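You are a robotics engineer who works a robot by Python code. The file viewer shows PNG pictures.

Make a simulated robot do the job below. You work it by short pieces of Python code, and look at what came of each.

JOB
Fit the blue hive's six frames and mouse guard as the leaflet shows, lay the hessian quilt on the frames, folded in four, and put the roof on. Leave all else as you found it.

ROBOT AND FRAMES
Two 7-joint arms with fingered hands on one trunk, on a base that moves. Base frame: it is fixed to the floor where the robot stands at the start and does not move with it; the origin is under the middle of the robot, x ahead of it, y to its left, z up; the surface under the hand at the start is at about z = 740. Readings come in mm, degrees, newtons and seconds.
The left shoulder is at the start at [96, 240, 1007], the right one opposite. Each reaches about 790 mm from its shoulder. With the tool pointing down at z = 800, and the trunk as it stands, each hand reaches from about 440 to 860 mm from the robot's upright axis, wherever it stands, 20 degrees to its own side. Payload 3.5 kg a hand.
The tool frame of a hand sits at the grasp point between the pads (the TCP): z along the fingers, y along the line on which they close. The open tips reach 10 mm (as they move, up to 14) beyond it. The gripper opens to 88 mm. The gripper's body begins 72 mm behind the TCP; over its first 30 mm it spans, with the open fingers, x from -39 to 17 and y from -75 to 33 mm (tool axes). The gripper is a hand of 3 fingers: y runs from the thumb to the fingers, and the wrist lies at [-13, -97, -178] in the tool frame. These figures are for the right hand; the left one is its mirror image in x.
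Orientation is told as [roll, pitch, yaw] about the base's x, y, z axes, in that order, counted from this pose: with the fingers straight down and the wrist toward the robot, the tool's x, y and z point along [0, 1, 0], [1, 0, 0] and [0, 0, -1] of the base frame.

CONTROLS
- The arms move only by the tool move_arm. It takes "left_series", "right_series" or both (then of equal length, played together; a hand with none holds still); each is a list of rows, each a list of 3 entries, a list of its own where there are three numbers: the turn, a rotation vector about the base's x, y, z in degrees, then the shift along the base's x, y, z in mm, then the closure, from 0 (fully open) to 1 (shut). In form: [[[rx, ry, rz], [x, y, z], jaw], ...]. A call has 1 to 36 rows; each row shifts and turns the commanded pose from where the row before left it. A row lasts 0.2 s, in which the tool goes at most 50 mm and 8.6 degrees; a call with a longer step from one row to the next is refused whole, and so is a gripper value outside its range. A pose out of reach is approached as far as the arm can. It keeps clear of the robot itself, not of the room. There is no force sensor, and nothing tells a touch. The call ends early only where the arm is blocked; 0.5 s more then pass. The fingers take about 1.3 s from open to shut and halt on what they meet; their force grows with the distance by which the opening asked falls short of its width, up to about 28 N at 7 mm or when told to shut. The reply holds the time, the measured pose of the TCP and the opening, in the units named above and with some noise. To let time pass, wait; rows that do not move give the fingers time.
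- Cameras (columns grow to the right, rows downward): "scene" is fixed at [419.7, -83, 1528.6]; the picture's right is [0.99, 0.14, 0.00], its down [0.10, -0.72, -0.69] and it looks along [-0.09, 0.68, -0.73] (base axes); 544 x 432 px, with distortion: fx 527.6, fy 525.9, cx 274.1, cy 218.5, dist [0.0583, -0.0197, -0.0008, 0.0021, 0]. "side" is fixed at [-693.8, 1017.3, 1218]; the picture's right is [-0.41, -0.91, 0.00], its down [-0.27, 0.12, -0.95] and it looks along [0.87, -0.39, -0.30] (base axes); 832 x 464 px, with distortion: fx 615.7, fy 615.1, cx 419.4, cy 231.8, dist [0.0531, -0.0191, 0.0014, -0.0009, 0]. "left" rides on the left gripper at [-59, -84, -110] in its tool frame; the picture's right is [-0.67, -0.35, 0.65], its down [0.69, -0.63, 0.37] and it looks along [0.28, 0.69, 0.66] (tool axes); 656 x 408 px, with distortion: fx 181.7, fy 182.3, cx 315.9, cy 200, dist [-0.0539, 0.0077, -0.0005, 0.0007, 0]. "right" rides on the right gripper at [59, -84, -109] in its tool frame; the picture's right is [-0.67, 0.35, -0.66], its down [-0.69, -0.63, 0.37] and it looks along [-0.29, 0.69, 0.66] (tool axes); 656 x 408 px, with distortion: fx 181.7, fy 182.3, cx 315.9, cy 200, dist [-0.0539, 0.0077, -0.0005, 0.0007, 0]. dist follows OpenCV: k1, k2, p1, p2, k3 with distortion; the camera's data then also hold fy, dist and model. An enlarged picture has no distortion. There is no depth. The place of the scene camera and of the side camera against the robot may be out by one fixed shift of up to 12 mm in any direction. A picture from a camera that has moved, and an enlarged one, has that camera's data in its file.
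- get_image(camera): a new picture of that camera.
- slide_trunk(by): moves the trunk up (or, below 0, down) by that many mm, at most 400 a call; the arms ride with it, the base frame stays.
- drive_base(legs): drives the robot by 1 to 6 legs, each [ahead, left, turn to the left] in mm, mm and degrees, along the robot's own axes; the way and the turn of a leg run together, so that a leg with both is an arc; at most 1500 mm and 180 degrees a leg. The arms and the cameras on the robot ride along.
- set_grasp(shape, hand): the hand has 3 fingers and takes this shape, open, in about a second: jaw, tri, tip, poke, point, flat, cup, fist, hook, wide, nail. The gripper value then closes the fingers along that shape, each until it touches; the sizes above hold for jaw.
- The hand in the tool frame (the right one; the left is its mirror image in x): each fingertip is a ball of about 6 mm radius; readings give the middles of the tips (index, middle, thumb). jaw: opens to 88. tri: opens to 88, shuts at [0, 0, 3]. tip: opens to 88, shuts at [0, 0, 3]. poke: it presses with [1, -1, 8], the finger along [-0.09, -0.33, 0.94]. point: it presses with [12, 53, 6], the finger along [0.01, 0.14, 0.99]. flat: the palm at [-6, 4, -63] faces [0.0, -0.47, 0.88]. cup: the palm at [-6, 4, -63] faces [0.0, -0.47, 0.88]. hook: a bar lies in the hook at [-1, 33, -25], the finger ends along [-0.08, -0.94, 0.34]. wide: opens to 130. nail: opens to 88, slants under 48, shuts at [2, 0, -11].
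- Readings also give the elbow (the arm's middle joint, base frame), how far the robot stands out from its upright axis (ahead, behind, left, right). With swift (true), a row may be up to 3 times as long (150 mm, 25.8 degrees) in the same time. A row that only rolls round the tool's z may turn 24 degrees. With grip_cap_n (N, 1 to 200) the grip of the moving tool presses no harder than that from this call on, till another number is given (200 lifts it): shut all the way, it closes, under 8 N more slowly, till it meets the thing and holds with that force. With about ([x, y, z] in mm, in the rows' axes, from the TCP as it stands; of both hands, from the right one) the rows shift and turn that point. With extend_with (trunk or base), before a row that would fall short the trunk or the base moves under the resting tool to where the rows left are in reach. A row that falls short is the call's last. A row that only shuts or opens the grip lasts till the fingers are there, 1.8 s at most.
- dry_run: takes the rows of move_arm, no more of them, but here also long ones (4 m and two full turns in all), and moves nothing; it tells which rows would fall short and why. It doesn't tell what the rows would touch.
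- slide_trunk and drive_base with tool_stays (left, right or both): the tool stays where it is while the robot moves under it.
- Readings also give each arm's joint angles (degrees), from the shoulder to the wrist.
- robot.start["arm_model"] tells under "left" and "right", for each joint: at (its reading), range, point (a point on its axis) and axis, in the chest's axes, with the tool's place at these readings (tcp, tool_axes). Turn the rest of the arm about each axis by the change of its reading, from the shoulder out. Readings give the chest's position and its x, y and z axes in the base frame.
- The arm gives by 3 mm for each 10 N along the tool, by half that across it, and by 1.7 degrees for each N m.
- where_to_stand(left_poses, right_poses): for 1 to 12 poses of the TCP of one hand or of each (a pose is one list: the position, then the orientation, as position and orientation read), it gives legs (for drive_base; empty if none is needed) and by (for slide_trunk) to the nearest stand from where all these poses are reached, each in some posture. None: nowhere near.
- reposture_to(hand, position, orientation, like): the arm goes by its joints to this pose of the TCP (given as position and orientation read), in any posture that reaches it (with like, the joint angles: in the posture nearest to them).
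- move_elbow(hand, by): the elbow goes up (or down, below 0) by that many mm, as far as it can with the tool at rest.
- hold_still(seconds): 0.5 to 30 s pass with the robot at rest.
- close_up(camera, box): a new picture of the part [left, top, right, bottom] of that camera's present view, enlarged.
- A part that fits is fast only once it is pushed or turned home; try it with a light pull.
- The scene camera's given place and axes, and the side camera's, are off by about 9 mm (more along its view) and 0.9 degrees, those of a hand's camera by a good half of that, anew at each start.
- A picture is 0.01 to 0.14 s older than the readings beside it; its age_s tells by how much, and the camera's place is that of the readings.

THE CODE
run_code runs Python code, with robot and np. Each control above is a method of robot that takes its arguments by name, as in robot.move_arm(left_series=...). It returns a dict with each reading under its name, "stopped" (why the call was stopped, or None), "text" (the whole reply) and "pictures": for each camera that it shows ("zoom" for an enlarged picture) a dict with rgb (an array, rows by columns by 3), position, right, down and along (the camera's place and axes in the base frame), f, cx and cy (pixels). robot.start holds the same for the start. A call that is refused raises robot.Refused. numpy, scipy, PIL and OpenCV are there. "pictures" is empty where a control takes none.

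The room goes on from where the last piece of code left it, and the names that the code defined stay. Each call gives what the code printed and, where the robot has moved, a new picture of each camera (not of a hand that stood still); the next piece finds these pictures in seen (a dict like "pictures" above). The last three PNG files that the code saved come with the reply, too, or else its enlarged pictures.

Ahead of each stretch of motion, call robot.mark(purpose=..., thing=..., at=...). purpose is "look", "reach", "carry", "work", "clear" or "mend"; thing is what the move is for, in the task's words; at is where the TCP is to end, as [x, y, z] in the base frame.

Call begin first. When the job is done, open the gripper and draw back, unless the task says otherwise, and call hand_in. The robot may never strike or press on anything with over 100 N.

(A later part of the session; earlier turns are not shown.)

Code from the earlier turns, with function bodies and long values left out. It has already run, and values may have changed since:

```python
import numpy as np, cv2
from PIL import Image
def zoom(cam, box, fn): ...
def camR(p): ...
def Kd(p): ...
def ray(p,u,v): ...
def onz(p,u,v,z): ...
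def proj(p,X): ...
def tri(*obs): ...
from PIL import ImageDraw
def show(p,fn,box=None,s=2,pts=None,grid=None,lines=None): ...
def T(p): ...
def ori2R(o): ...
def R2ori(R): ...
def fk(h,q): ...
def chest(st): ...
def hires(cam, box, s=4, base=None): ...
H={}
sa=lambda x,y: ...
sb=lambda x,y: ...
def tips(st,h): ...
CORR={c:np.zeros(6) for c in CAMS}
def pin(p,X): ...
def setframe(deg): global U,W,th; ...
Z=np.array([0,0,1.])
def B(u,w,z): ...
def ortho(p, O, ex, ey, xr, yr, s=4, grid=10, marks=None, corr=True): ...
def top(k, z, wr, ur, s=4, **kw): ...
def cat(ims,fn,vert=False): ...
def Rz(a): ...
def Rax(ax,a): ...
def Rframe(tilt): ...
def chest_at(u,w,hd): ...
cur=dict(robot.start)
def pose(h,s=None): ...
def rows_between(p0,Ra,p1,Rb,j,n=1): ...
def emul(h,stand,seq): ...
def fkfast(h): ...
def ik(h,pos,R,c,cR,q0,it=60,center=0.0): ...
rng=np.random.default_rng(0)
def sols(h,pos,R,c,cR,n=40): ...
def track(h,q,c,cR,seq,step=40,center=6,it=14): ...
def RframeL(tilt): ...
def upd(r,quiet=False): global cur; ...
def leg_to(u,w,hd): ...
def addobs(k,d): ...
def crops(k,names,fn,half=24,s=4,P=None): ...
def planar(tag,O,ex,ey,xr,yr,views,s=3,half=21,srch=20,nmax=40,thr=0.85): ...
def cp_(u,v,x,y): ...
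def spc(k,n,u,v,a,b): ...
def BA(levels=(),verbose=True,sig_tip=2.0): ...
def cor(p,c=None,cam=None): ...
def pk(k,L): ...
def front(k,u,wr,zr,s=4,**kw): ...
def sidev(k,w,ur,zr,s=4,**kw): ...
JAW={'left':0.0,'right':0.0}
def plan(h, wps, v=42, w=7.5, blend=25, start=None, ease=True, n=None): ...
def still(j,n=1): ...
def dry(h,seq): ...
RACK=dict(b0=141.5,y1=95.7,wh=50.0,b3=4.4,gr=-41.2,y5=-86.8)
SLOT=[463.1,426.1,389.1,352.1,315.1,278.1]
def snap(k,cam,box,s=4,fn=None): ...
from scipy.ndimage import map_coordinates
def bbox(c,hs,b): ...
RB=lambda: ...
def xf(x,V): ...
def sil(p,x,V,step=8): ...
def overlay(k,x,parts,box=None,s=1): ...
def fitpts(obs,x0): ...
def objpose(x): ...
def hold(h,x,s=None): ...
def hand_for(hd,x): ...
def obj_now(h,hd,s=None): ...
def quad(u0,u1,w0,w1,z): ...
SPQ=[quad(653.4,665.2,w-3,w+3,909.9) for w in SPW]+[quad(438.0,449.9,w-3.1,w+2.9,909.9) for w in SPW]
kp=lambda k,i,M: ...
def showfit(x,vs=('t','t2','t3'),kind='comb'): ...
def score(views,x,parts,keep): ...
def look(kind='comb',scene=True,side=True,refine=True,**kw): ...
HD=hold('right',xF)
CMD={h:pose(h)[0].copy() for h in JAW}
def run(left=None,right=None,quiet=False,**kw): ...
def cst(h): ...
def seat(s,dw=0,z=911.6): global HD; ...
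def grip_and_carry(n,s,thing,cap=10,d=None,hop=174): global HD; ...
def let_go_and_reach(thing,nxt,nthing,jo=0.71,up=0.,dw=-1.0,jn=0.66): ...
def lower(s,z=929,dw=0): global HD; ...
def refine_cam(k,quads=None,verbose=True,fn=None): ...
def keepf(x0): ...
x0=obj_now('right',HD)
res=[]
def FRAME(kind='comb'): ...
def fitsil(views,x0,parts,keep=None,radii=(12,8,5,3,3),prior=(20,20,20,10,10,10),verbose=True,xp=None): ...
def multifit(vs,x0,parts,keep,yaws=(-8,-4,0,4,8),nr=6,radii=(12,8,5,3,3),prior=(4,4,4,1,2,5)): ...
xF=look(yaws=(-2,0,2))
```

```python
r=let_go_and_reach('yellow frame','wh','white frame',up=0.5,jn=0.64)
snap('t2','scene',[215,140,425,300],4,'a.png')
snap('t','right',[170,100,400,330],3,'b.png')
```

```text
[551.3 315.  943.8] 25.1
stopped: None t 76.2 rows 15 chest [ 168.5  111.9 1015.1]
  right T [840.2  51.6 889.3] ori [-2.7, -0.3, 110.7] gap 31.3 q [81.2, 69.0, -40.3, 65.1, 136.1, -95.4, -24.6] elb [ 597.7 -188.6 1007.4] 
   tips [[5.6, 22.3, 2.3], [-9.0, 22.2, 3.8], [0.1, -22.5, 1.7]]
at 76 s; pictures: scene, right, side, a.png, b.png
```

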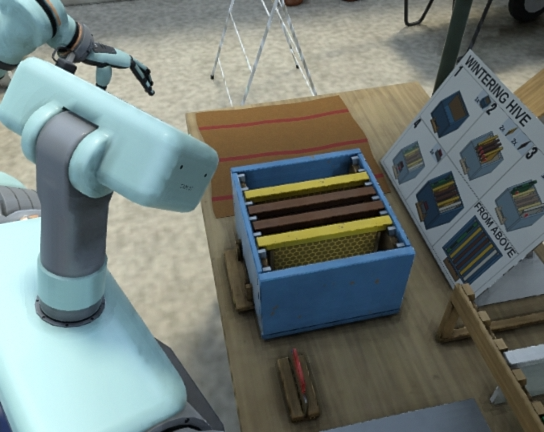

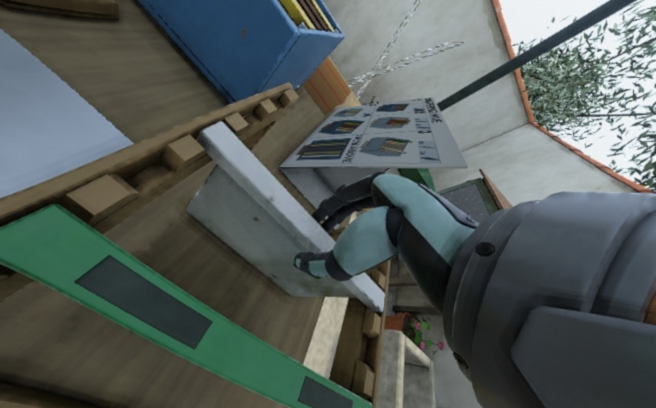

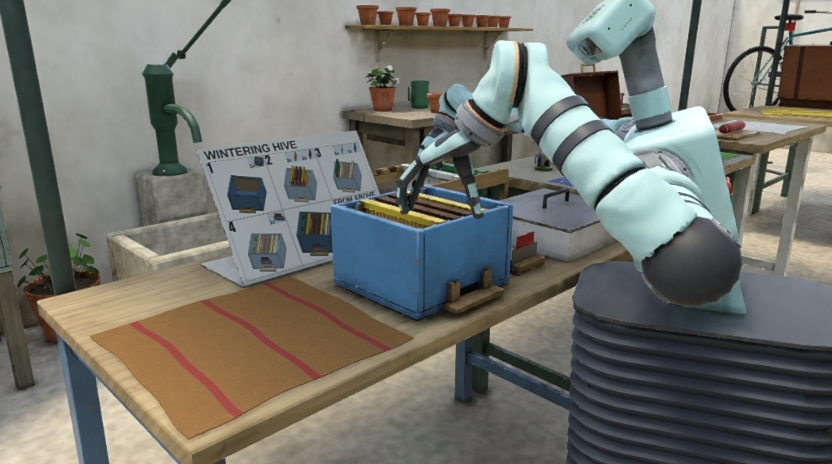

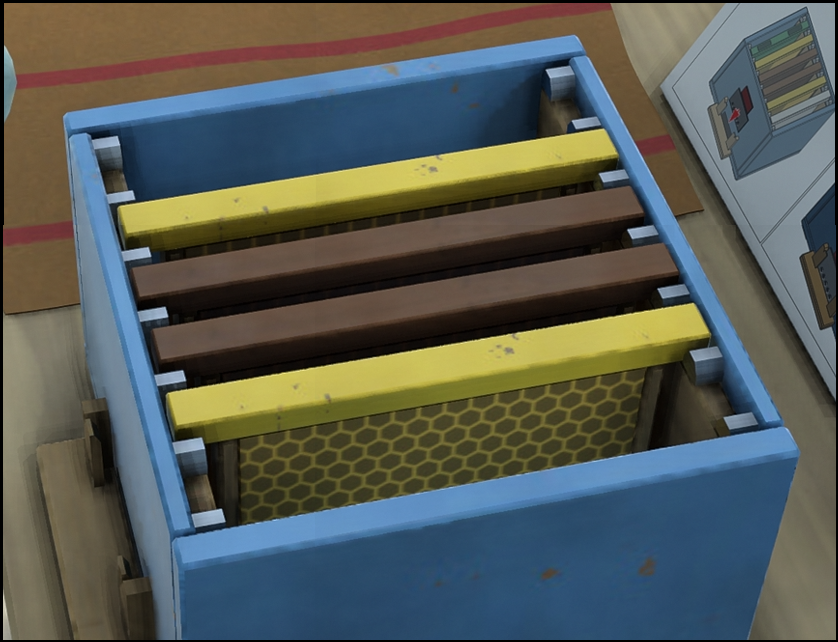

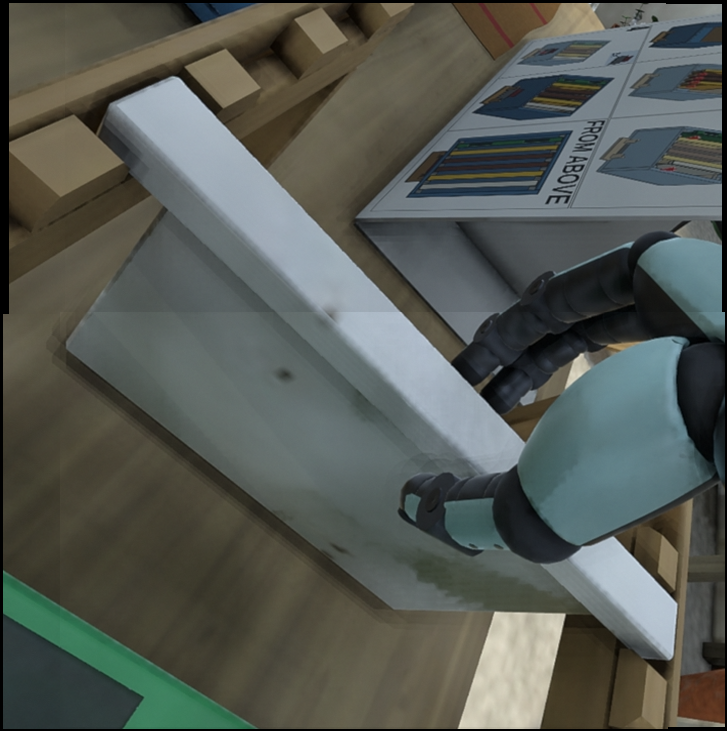

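```python
r=grip_and_carry('wh',5,'white frame',d=B(-0.3,-1.2,1.3))
xF=look(kind='wh')
```

```text
stopped: None t 78.4 rows 2 chest [ 168.5  111.7 1015.1]
  right T [840.8  49.1 890.2] ori [-2.8, -0.3, 110.7] gap 16.4 q [81.2, 69.1, -40.3, 65.3, 136.1, -95.4, -24.5] elb [ 599.3 -191.7 1003.4] 
   tips [[5.4, 14.1, 2.6], [-10.1, 14.7, 2.8], [0.0, -14.8, 2.3]]
stopped: None t 83.0 rows 17 chest [ 169.4  112.5 1013.7]
  right T [ 552.1  278.4 1059.1] ori [-2.8, -0.2, 110.7] gap 16.3 q [117.7, 55.2, -53.3, 104.2, 128.9, -92.1, 43.1] elb [ 603.7  -77.9 1122. ] 
   tips [[5.4, 14.1, 2.6], [-9.0, 14.8, 3.4], [0.0, -14.8, 2.3]]
cam t spacers 6 [-0.25, 0.44, -0.03, -0.02, 0.02, 0.03] med px 0.41 4528
pred [ 550.8  278.3 1063.1   -0.1    0.     0. ]
11769 [550.73, 279.37, 1063.69, -0.42, -1.09, -0.61]
11758 [550.73, 279.39, 1063.67, -0.42, -1.09, -0.6]
11753 [550.73, 279.4, 1063.66, -0.42, -1.09, -0.61]
at 83 s; pictures: scene, right, side, a.png, b.png
```

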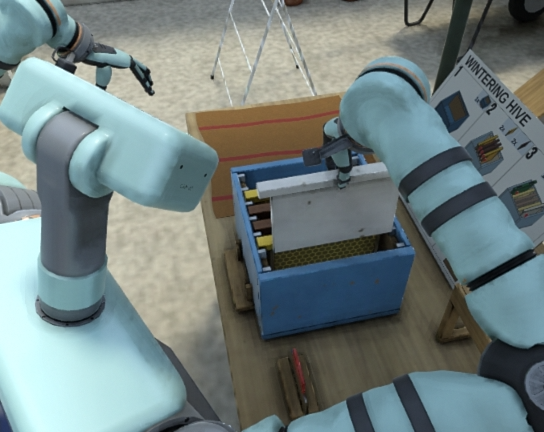

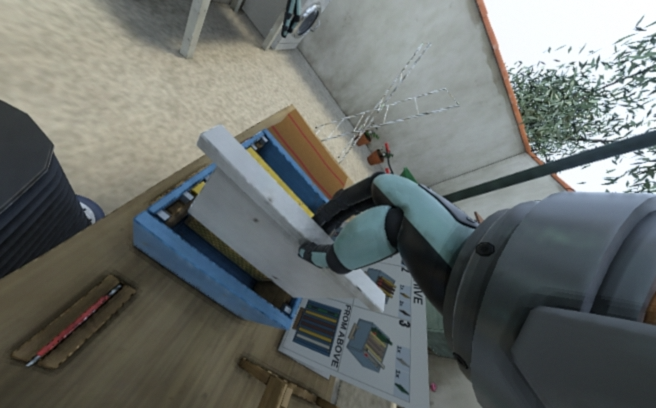

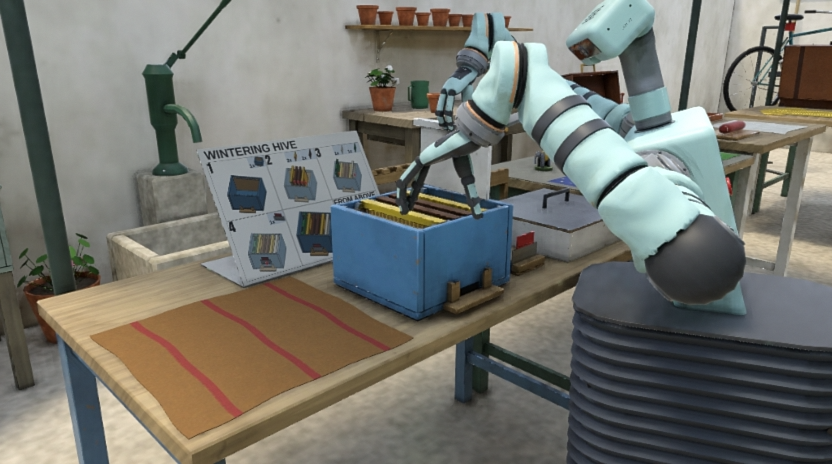

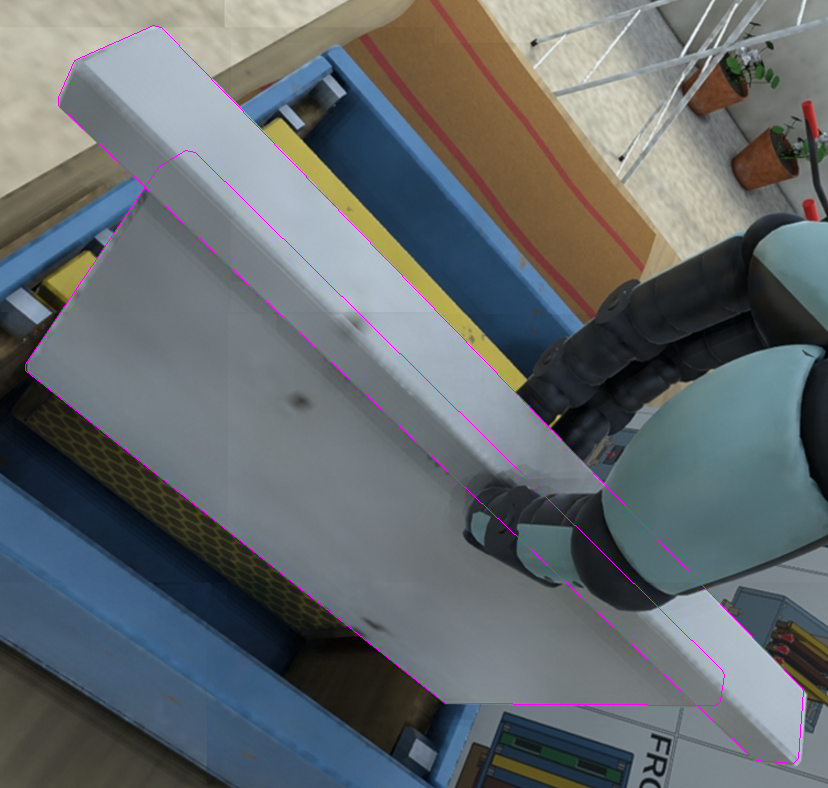

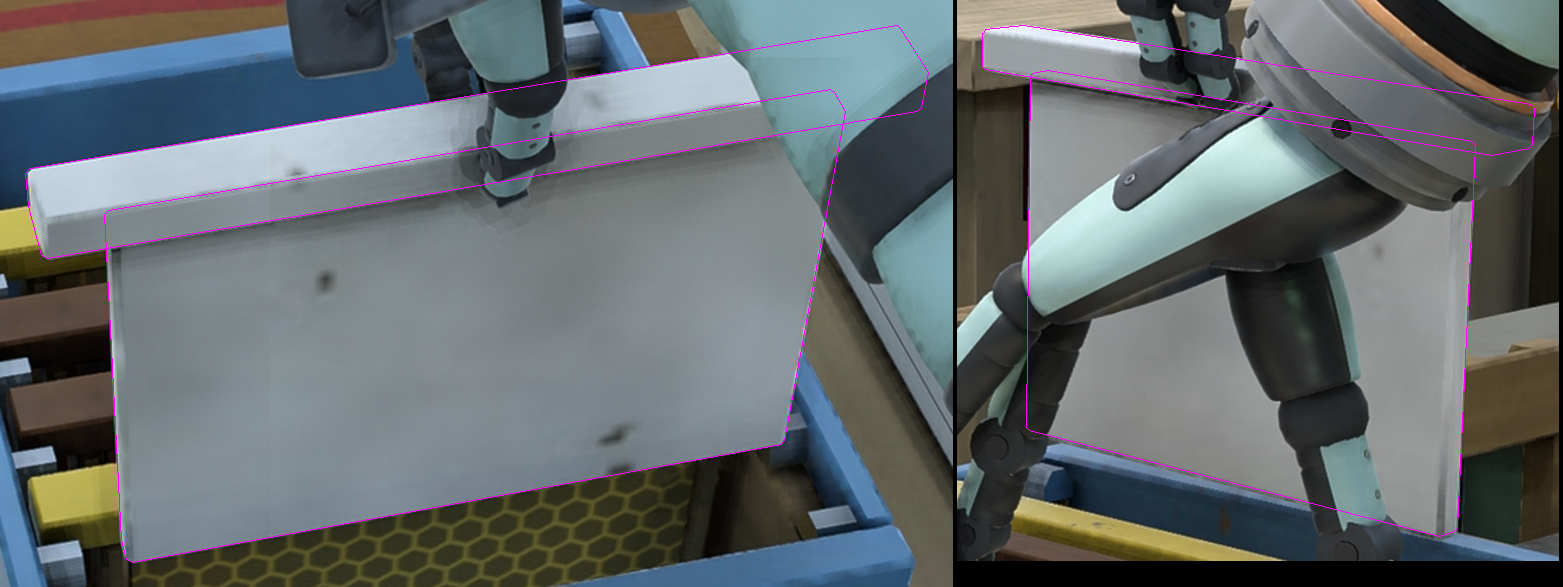

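```python
D_=H['t']['D'].copy(); snap('g1','right',[0,250,160,385],5,'c.png'); H['g1']['D']=D_
r=lower(5,930,dw=-0.4)
xF=look(kind='wh',yaws=(-3,0,3))
```

```text
stopped: None t 84.8 rows 7 chest [ 169.5  112.6 1013.7]
  right T [553.2 275.8 928.1] ori [-1.7, -0.4, 111.1] gap 16.3 q [100.2, 55.3, -56.0, 116.6, 108.8, -80.0, 42.2] elb [ 620.6  -98.1 1040.3] 
   tips [[5.4, 14.1, 2.6], [-9.0, 14.8, 3.4], [0.0, -14.8, 2.3]]
cam t spacers 7 [0.02, 0.45, 1.8, 0.02, -0.05, 0.01] med px 0.42 7573
pred [551.9 276.8 932.7  -0.2   0.   -0.2]
7120 [551.67, 277.19, 932.34, 2.73, -0.63, -0.12]
7114 [551.7, 277.18, 932.36, 2.73, -0.63, -0.1]
6490 [551.78, 277.49, 932.43, 0.11, -0.58, -0.06]
at 85 s; pictures: scene, right, side, c.png, a.png, b.png
```

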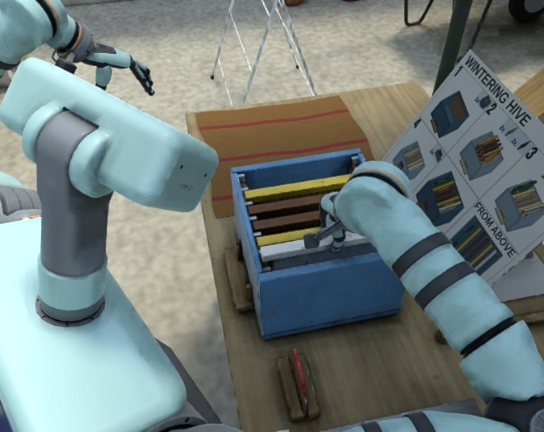

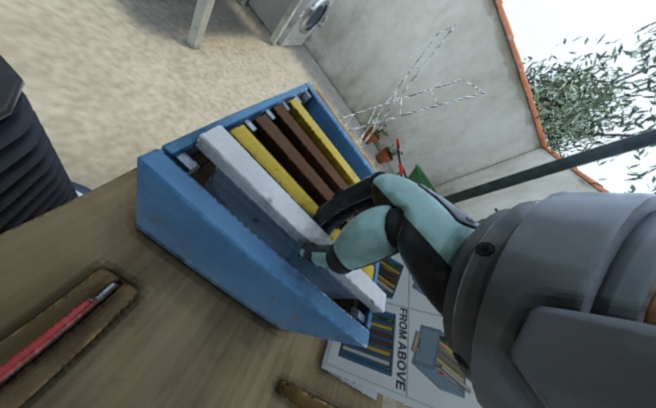

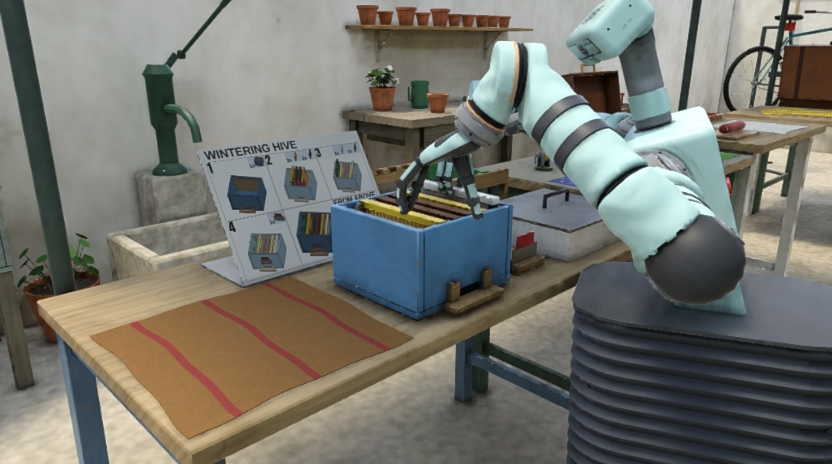

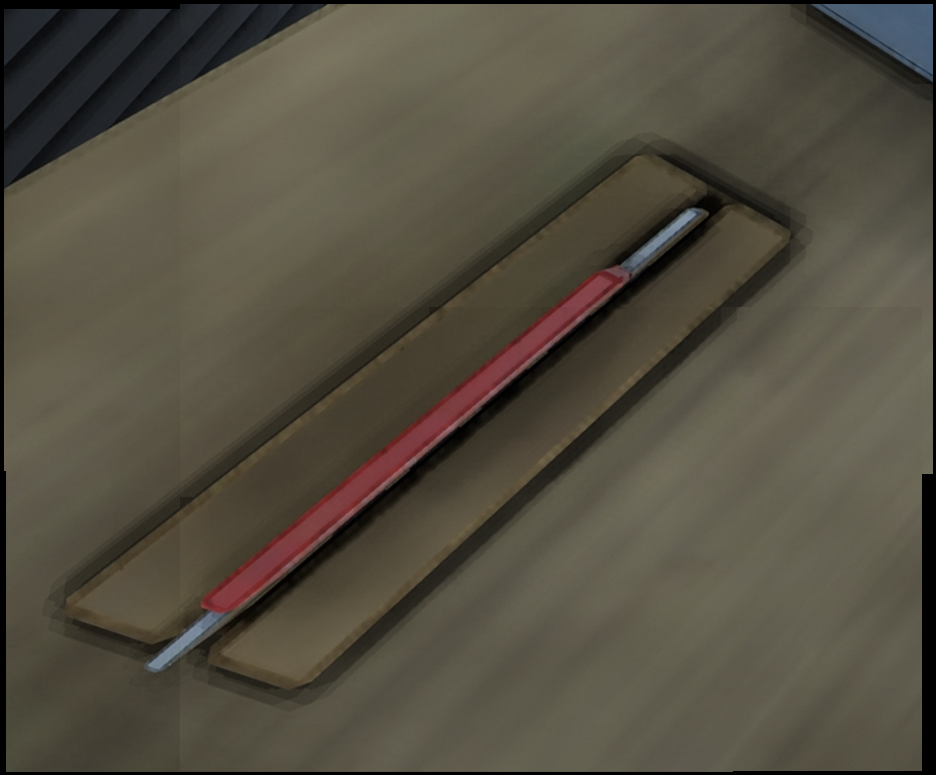

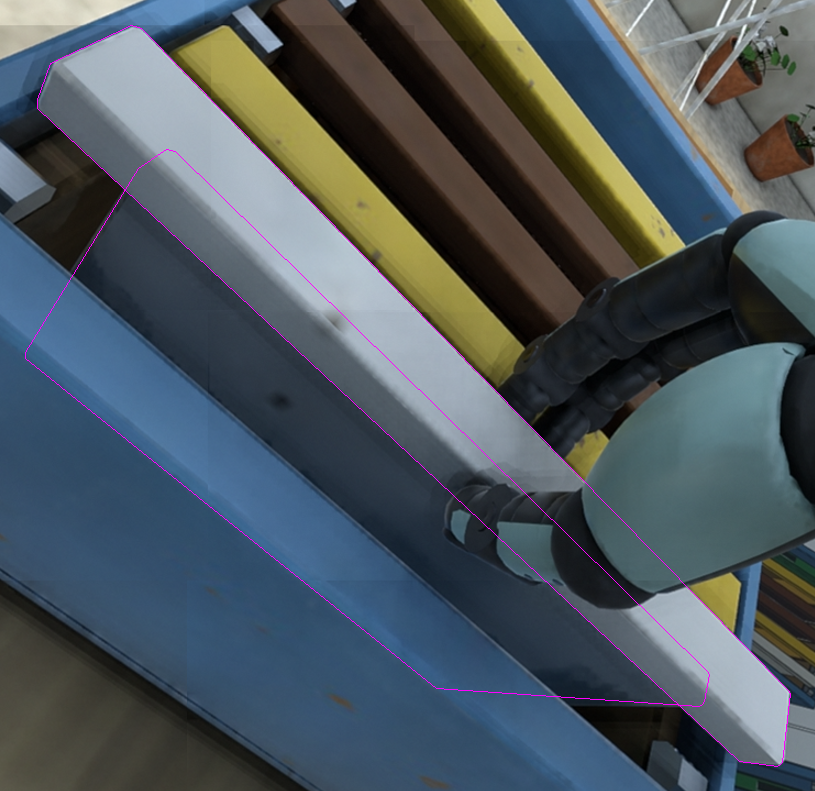

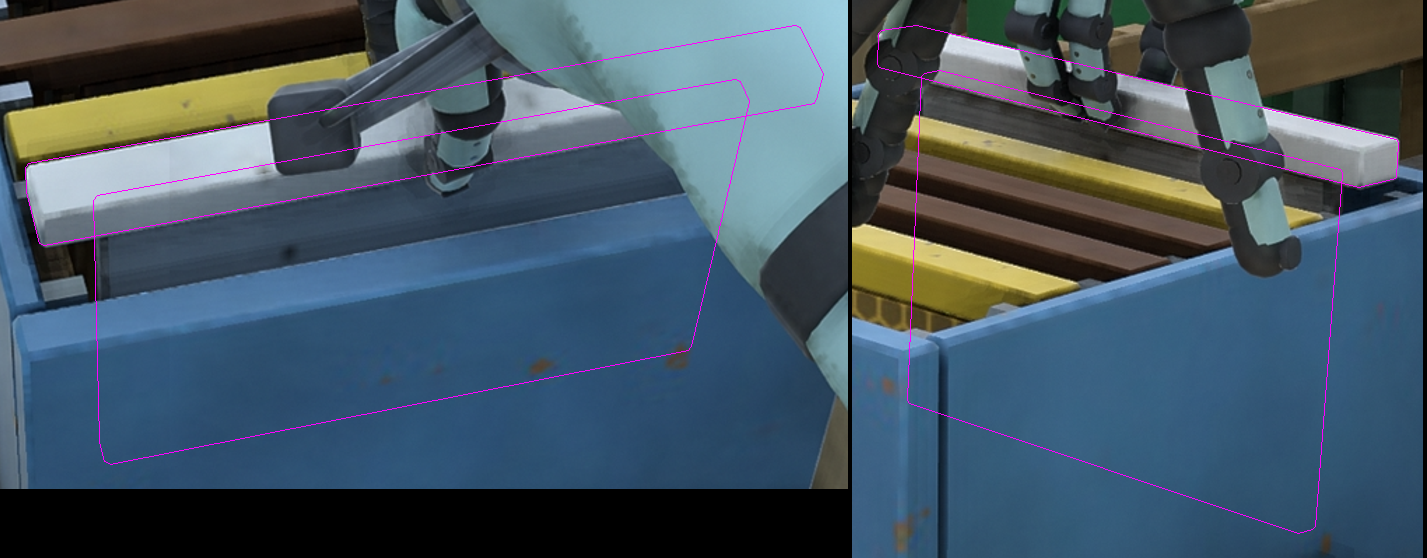

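```python
xF=np.array([551.75,277.4,932.4,0.1,-0.5,-0.1])
r=seat(5,-0.4,z=917.6)
xF=look(kind='wh',yaws=(-2,0,2),prior=(3,3,3,.3,1.5,3))
```

```text
stopped: None t 86.0 rows 4 chest [ 169.5  112.4 1013.7]
  right T [553.4 276.8 912.5] ori [-1.2, -0.4, 111.1] gap 16.3 q [98.1, 55.1, -56.4, 117.1, 106.7, -78.7, 41.8] elb [ 621.2  -97.  1031.1] 
   tips [[5.4, 14.1, 2.6], [-9.0, 14.8, 3.4], [0.0, -14.8, 2.3]]
cam t spacers 9 [-0.84, -0.34, 0.77, 0.07, -0.02, 0.0] med px 0.43 9302
pred [552.1 278.4 916.8   0.1  -0.   -0.1]
3371 [552.28, 277.5, 917.8, 0.09, -0.11, -0.14]
3371 [552.32, 277.51, 917.8, 0.09, -0.11, -0.14]
3369 [552.28, 277.51, 917.78, 0.1, -0.12, -0.15]
at 86 s; pictures: scene, right, side, a.png, b.png
```

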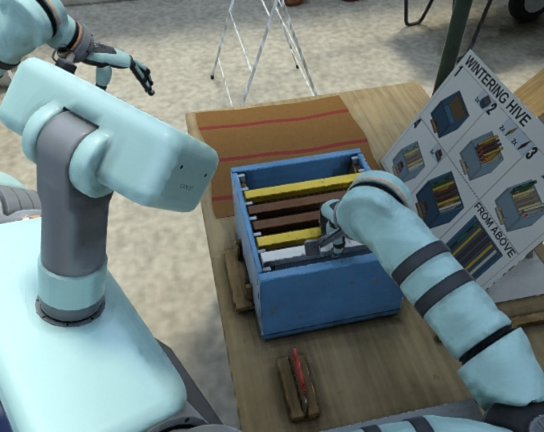

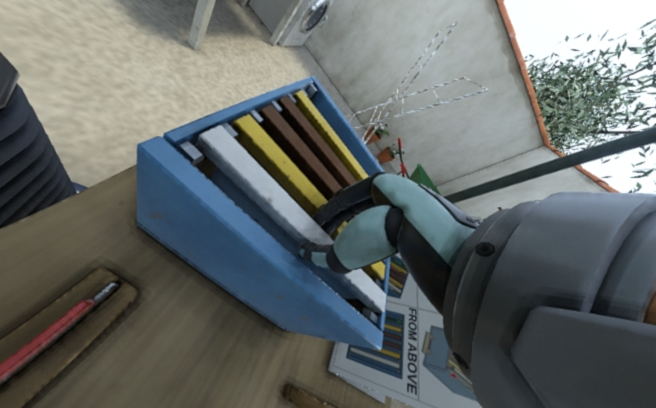

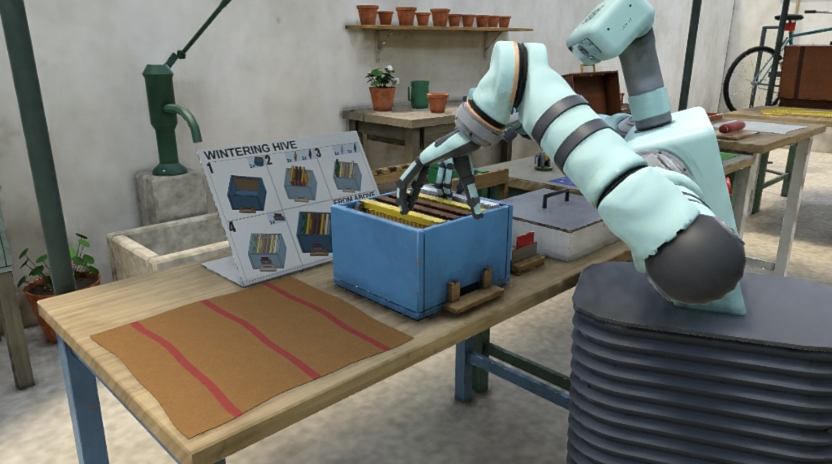

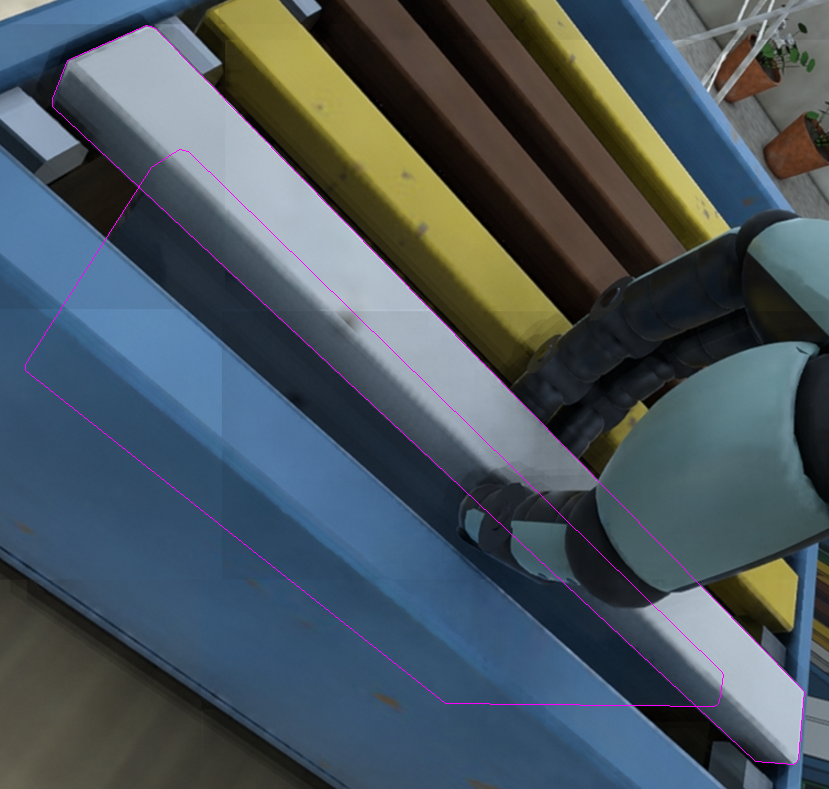

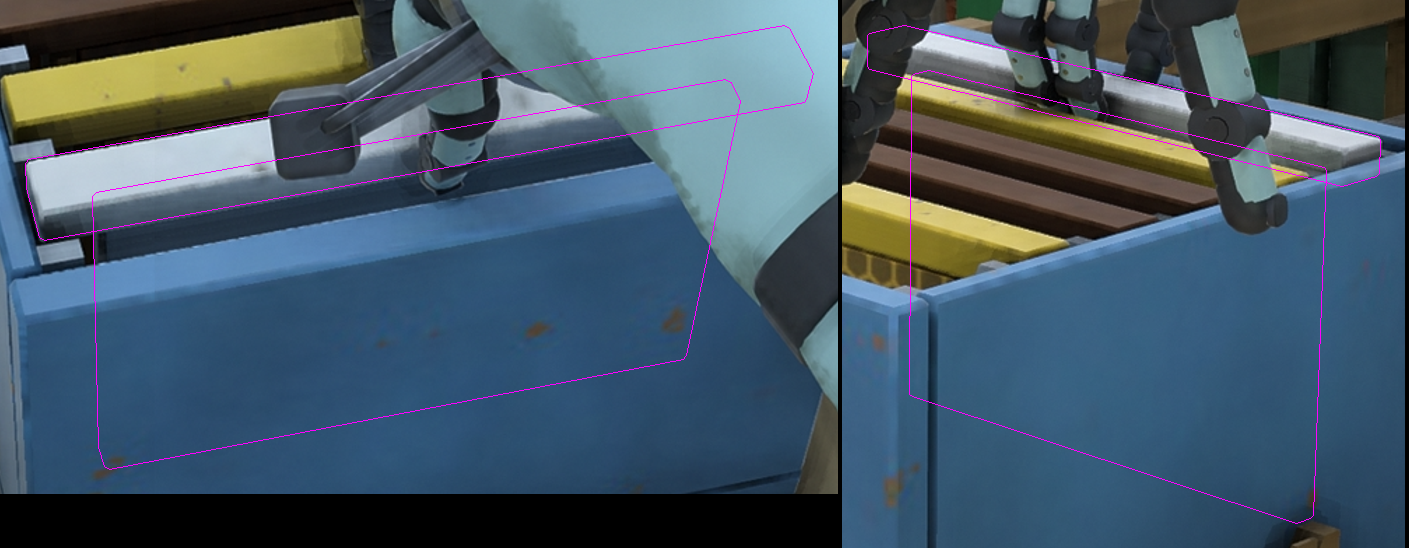

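```python
r=let_go_and_reach('white frame','gr','green frame',jo=0.725,up=0.8,dw=0,jn=0.63)
snap('t2','scene',[215,140,425,300],4,'a.png')
snap('t','right',[170,100,400,330],3,'b.png')
```

```text
[552.8 274.5 943. ] 22.7
stopped: None t 91.8 rows 15 chest [ 168.8  112.7 1013.8]
  right T [838.9 -41.1 893.1] ori [-2.9, -0.3, 111.5] gap 30.8 q [75.1, 78.3, -37.6, 63.6, 145.6, -100.4, -32.7] elb [ 575.8 -237.5 1012.6] 
   tips [[4.5, 21.0, 3.8], [-8.7, 22.6, 4.0], [-0.4, -23.3, 2.6]]
at 92 s; pictures: scene, right, side, a.png, b.png
```

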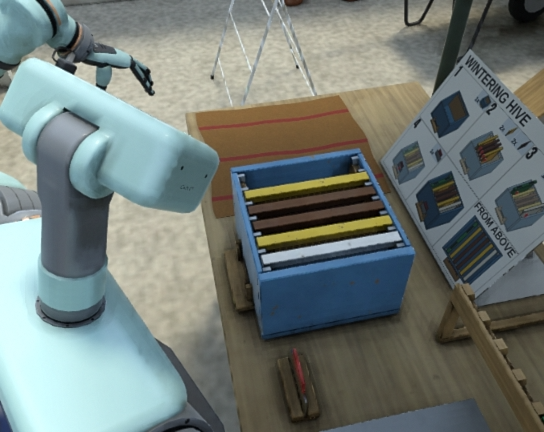

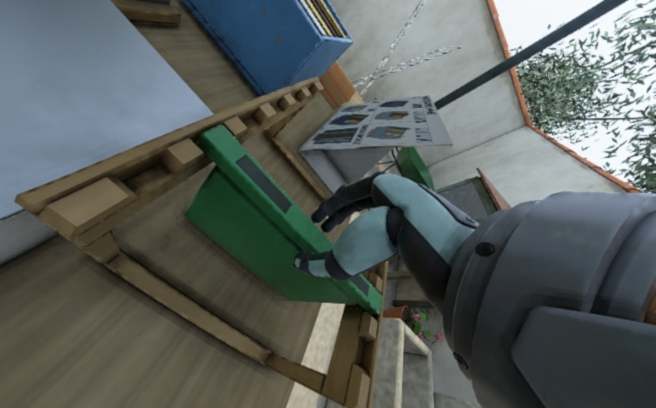

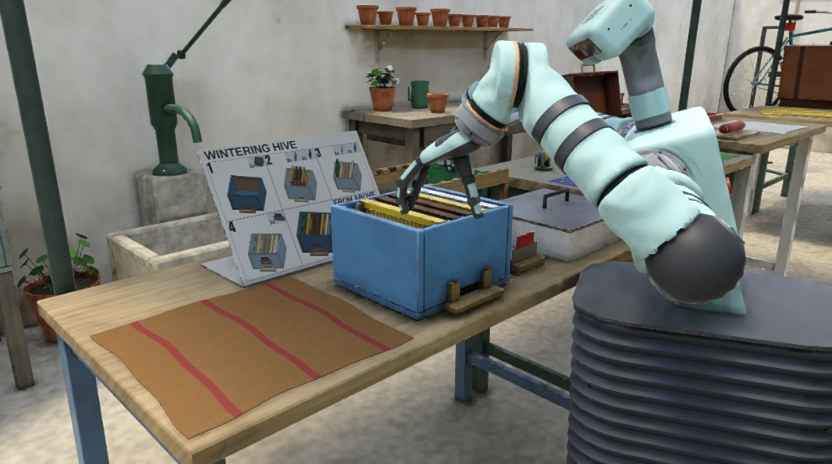

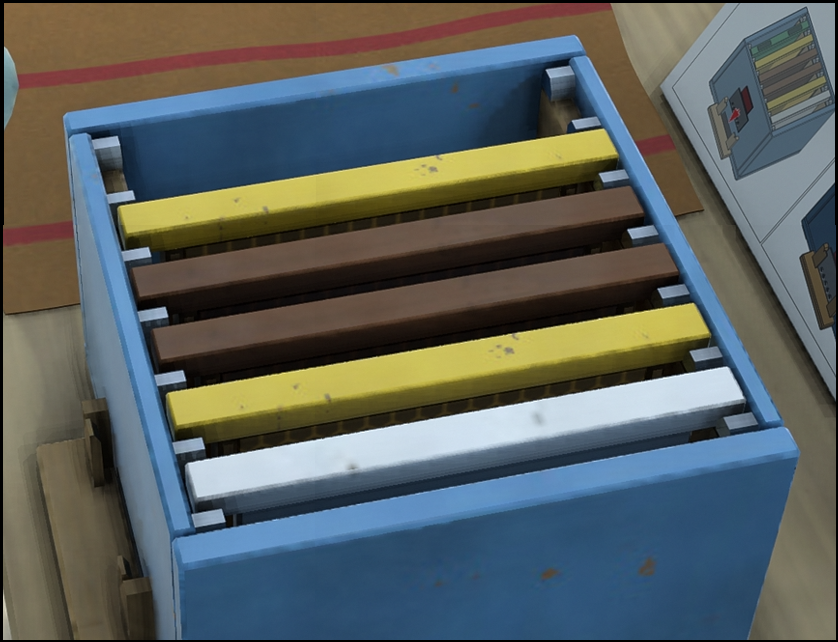

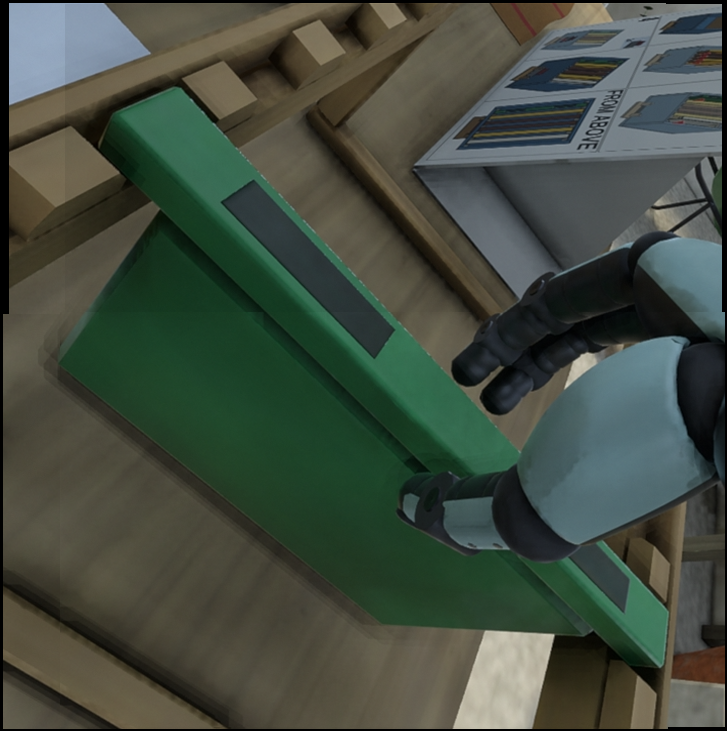

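```python
print(cur['time'], T(cur['right_position']), cur['right_finger_gap'], JAW, T(CMD['right']))
r=robot.get_image(camera='right'); print(r['text'][:200]); pc=r['pictures']['right']
print(T(pc['position']), T(H['t']['position']))
Image.fromarray(pc['rgb']).save('a.png')
```

```text
91.8 [838.9 -41.1 893.1] 30.8 {'left': 0.0, 'right': 0.63} [839.3 -41.5 892. ]
taken
[ 775.3 -126.6  996.9] [ 775.3 -126.6  996.9]
at 92 s; pictures: a.png
```

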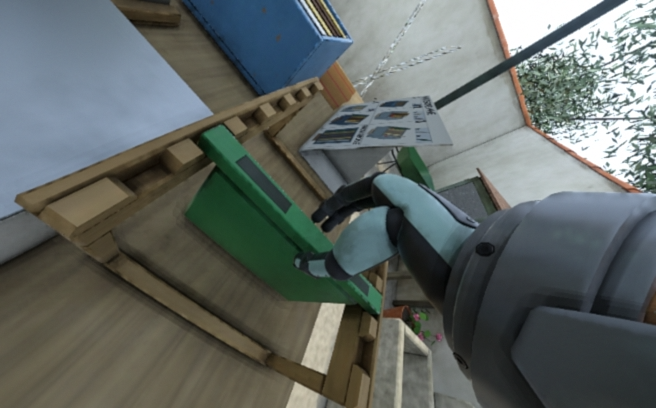

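```python
r=run(right=[[[0,0,0],B(0.5,0,-2.2).tolist(),0.72]]+still(1.0,1),grip_cap_n=11)
HD=hold('right',np.array([838.6,RACK['gr']-0.3,894.4,0,0,0]))
robot.mark(purpose='carry',thing='green frame',at=hand_for(HD,[551.6,SLOT[0],918,0,0,0])[0].tolist())
p,R=cst('right')
r=run(right=plan('right',[(p+Z*55,R,1,22)],start=(p,R)))
snap('t','right',[110,60,420,380],3.5)
x0=obj_now('right',HD); print('pred',x0)
kp=lambda k,i,M:~((np.abs(M[:,0])<35)&(M[:,2]>-30))
xF=multifit(['t'],x0,FRAME('gr'),kp,yaws=(-4,0,4)); showfit(xF,['t'],'gr')
```

```text
stopped: None t 93.2 rows 2 chest [ 169.1  112.5 1013.7]
  right T [841.8 -40.9 890.4] ori [-2.9, -0.3, 111.5] gap 16.8 q [75.0, 78.0, -37.5, 63.2, 145.4, -100.3, -33.0] elb [ 576.9 -232.  1013.8] 
   tips [[6.2, 13.1, 3.4], [-10.0, 13.8, 4.0], [-0.5, -15.3, 1.5]]
stopped: None t 94.9 rows 4 chest [ 169.   112.7 1013.8]
  right T [841.8 -40.3 945. ] ori [-2.9, -0.3, 111.5] gap 15.4 q [83.2, 78.3, -38.6, 59.9, 148.8, -109.0, -26.5] elb [ 580.8 -224.8 1035.2] 
   tips [[6.1, 13.6, 2.9], [-10.0, 13.8, 4.0], [-0.5, -15.3, 1.5]]
pred [838.6 -41.  949.    0.    0.    0. ]
6400 [838.68, -41.87, 950.55, -1.11, -0.51, 1.39]
6398 [838.78, -42.0, 950.74, -1.1, -0.41, 1.44]
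5528 [839.04, -41.91, 949.95, -1.03, -0.07, 1.35]
at 95 s; pictures: scene, right, side, a.png
```

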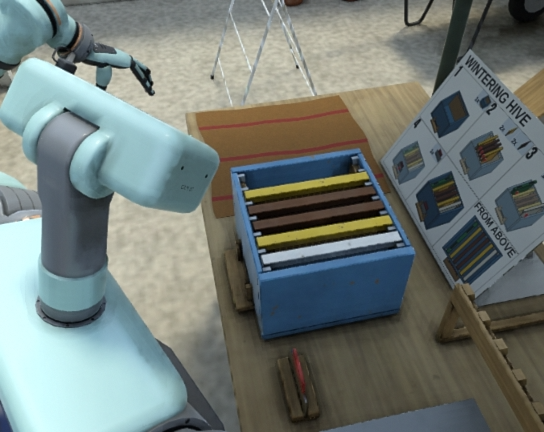

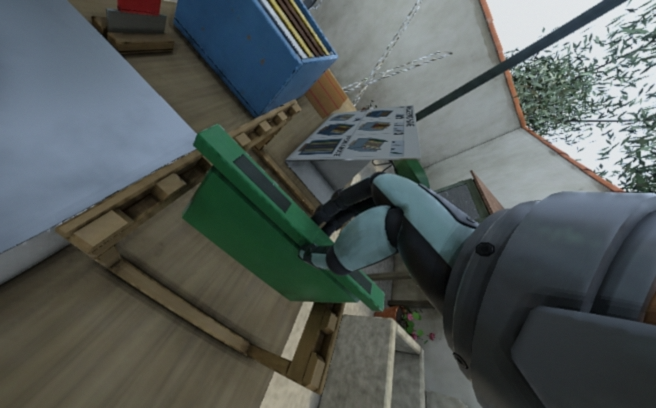

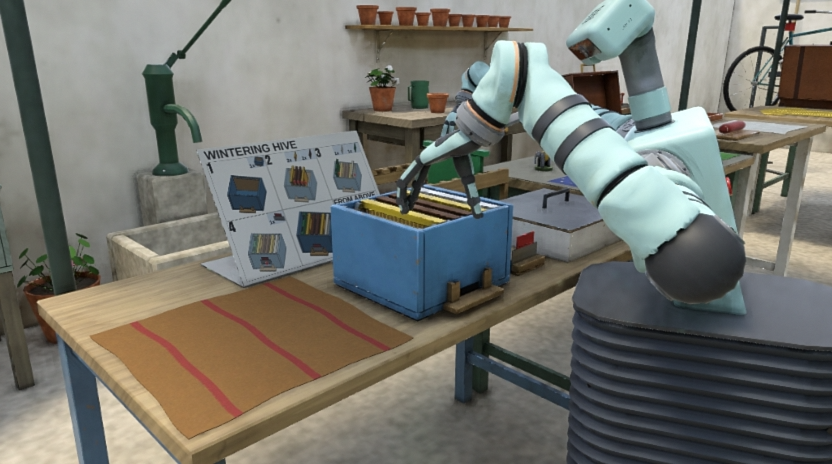

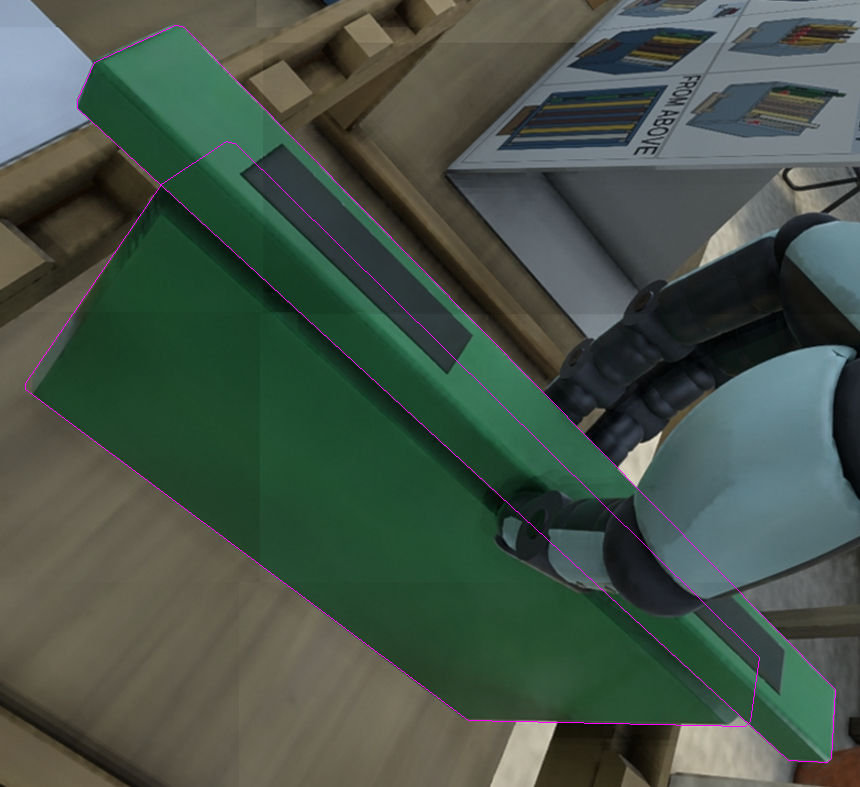

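```python
HD=hold('right',np.array([838.7,-41.5,950,-0.6,-0.4,1.0]))
c=hand_for(HD,[551.6,SLOT[0],1068,0,0,0]); p,R=cst('right')
r=run(right=plan('right',[(p+Z*121,R,1,32),(*c,1,40)],blend=22,start=(p,R)))
xF=look(kind='gr')
```

```text
stopped: None t 100.1 rows 20 chest [ 168.7  114.2 1013.5]
  right T [ 554.1  463.3 1063.1] ori [-2.7, -0.5, 110.3] gap 17.2 q [127.3, 20.4, -57.5, 58.1, 119.1, -90.2, 29.9] elb [ 543.2   98.  1130.3] 
   tips [[5.1, 12.9, 3.4], [-8.8, 12.7, 3.0], [0.7, -15.1, 2.3]]
cam t spacers 6 [0.25, 0.93, 1.22, 0.03, -0.08, 0.01] med px 0.48 7368
pred [ 551.   462.2 1068.1   -0.4   -0.2   -0.2]
13497 [553.03, 463.41, 1068.3, -0.86, -0.34, -1.69]
13483 [553.04, 463.4, 1068.3, -0.86, -0.34, -1.69]
12500 [552.42, 463.31, 1068.42, -0.83, -0.25, -1.6]
at 100 s; pictures: scene, right, side, a.png, b.png
```

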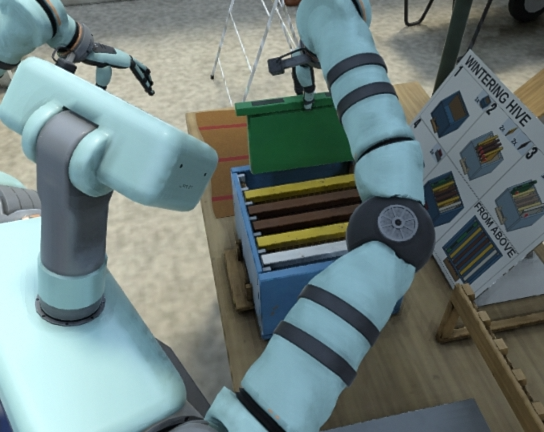

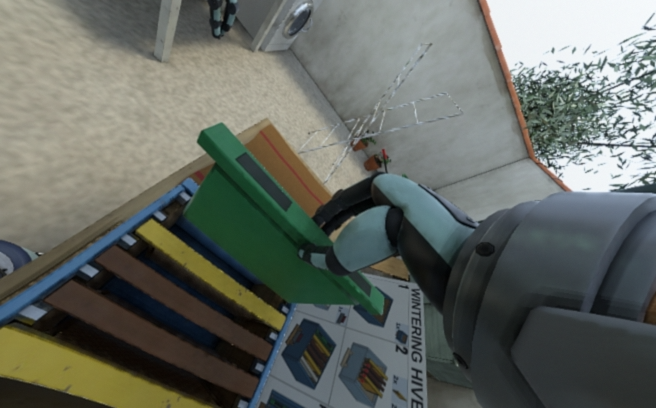

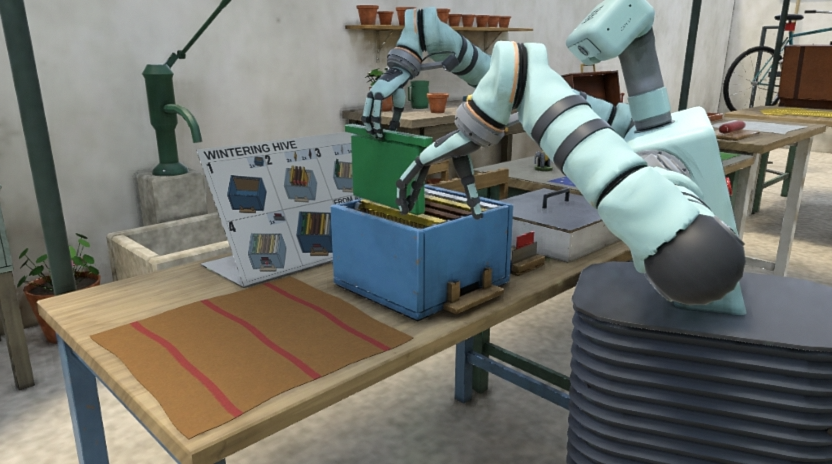

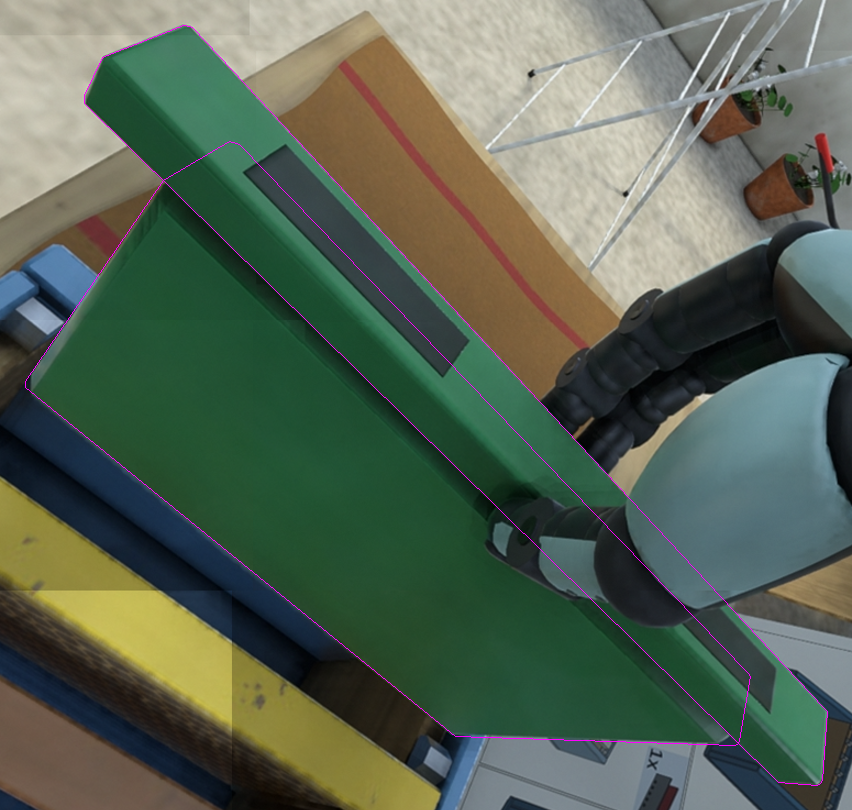

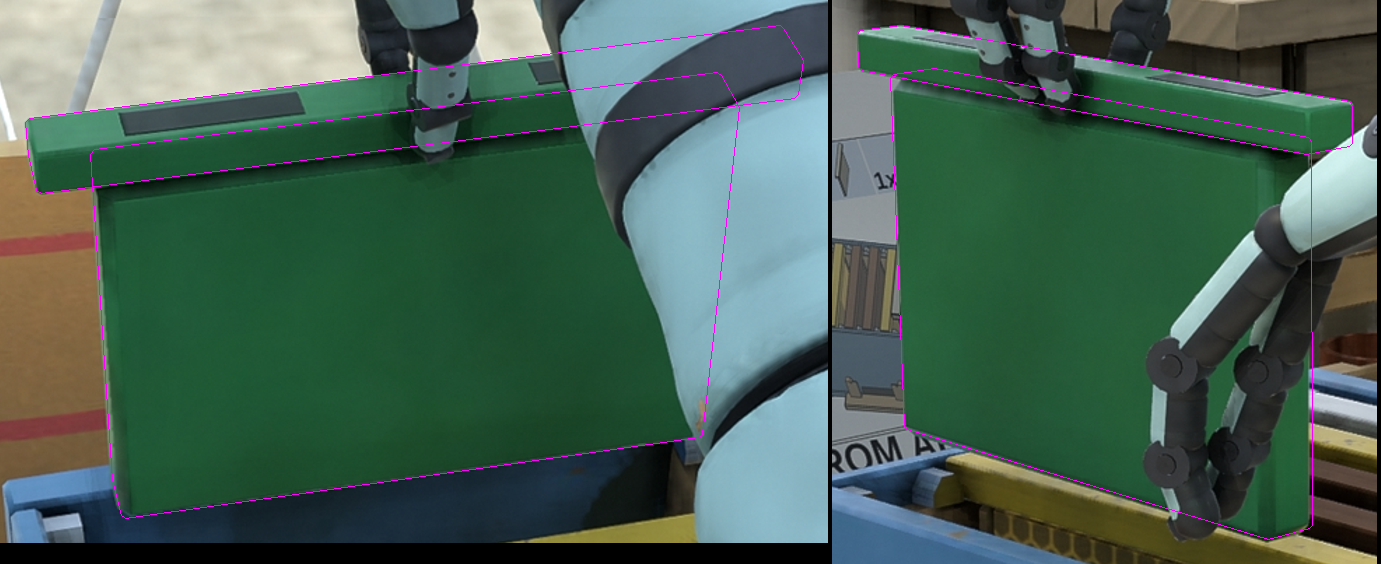

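```python
r=lower(0,930,dw=-0.6)
xF=look(kind='gr',yaws=(-3,0,3),prior=(3,3,3,.4,1.5,3))
```

```text
stopped: None t 102.1 rows 8 chest [ 169.4  113.6 1014.5]
  right T [552.  463.  924.5] ori [-1.9, -1.5, 111.7] gap 17.2 q [111.5, 22.8, -63.2, 74.9, 103.1, -74.9, 31.1] elb [ 579.9   78.9 1045.5] 
   tips [[5.1, 12.9, 3.4], [-8.8, 12.7, 3.0], [0.7, -15.1, 2.3]]
cam t spacers 4 [-0.87, 1.14, 1.32, 0.07, -0.01, 0.04] med px 0.49 8464
pred [551.  463.  929.7   0.1   0.5  -0.3]
7703 [550.69, 463.08, 929.76, -0.63, 0.19, -0.14]
7700 [550.69, 463.08, 929.76, -0.63, 0.19, -0.14]
7577 [550.65, 463.02, 929.77, -0.48, 0.15, -0.22]
at 102 s; pictures: scene, right, side, a.png, b.png
```

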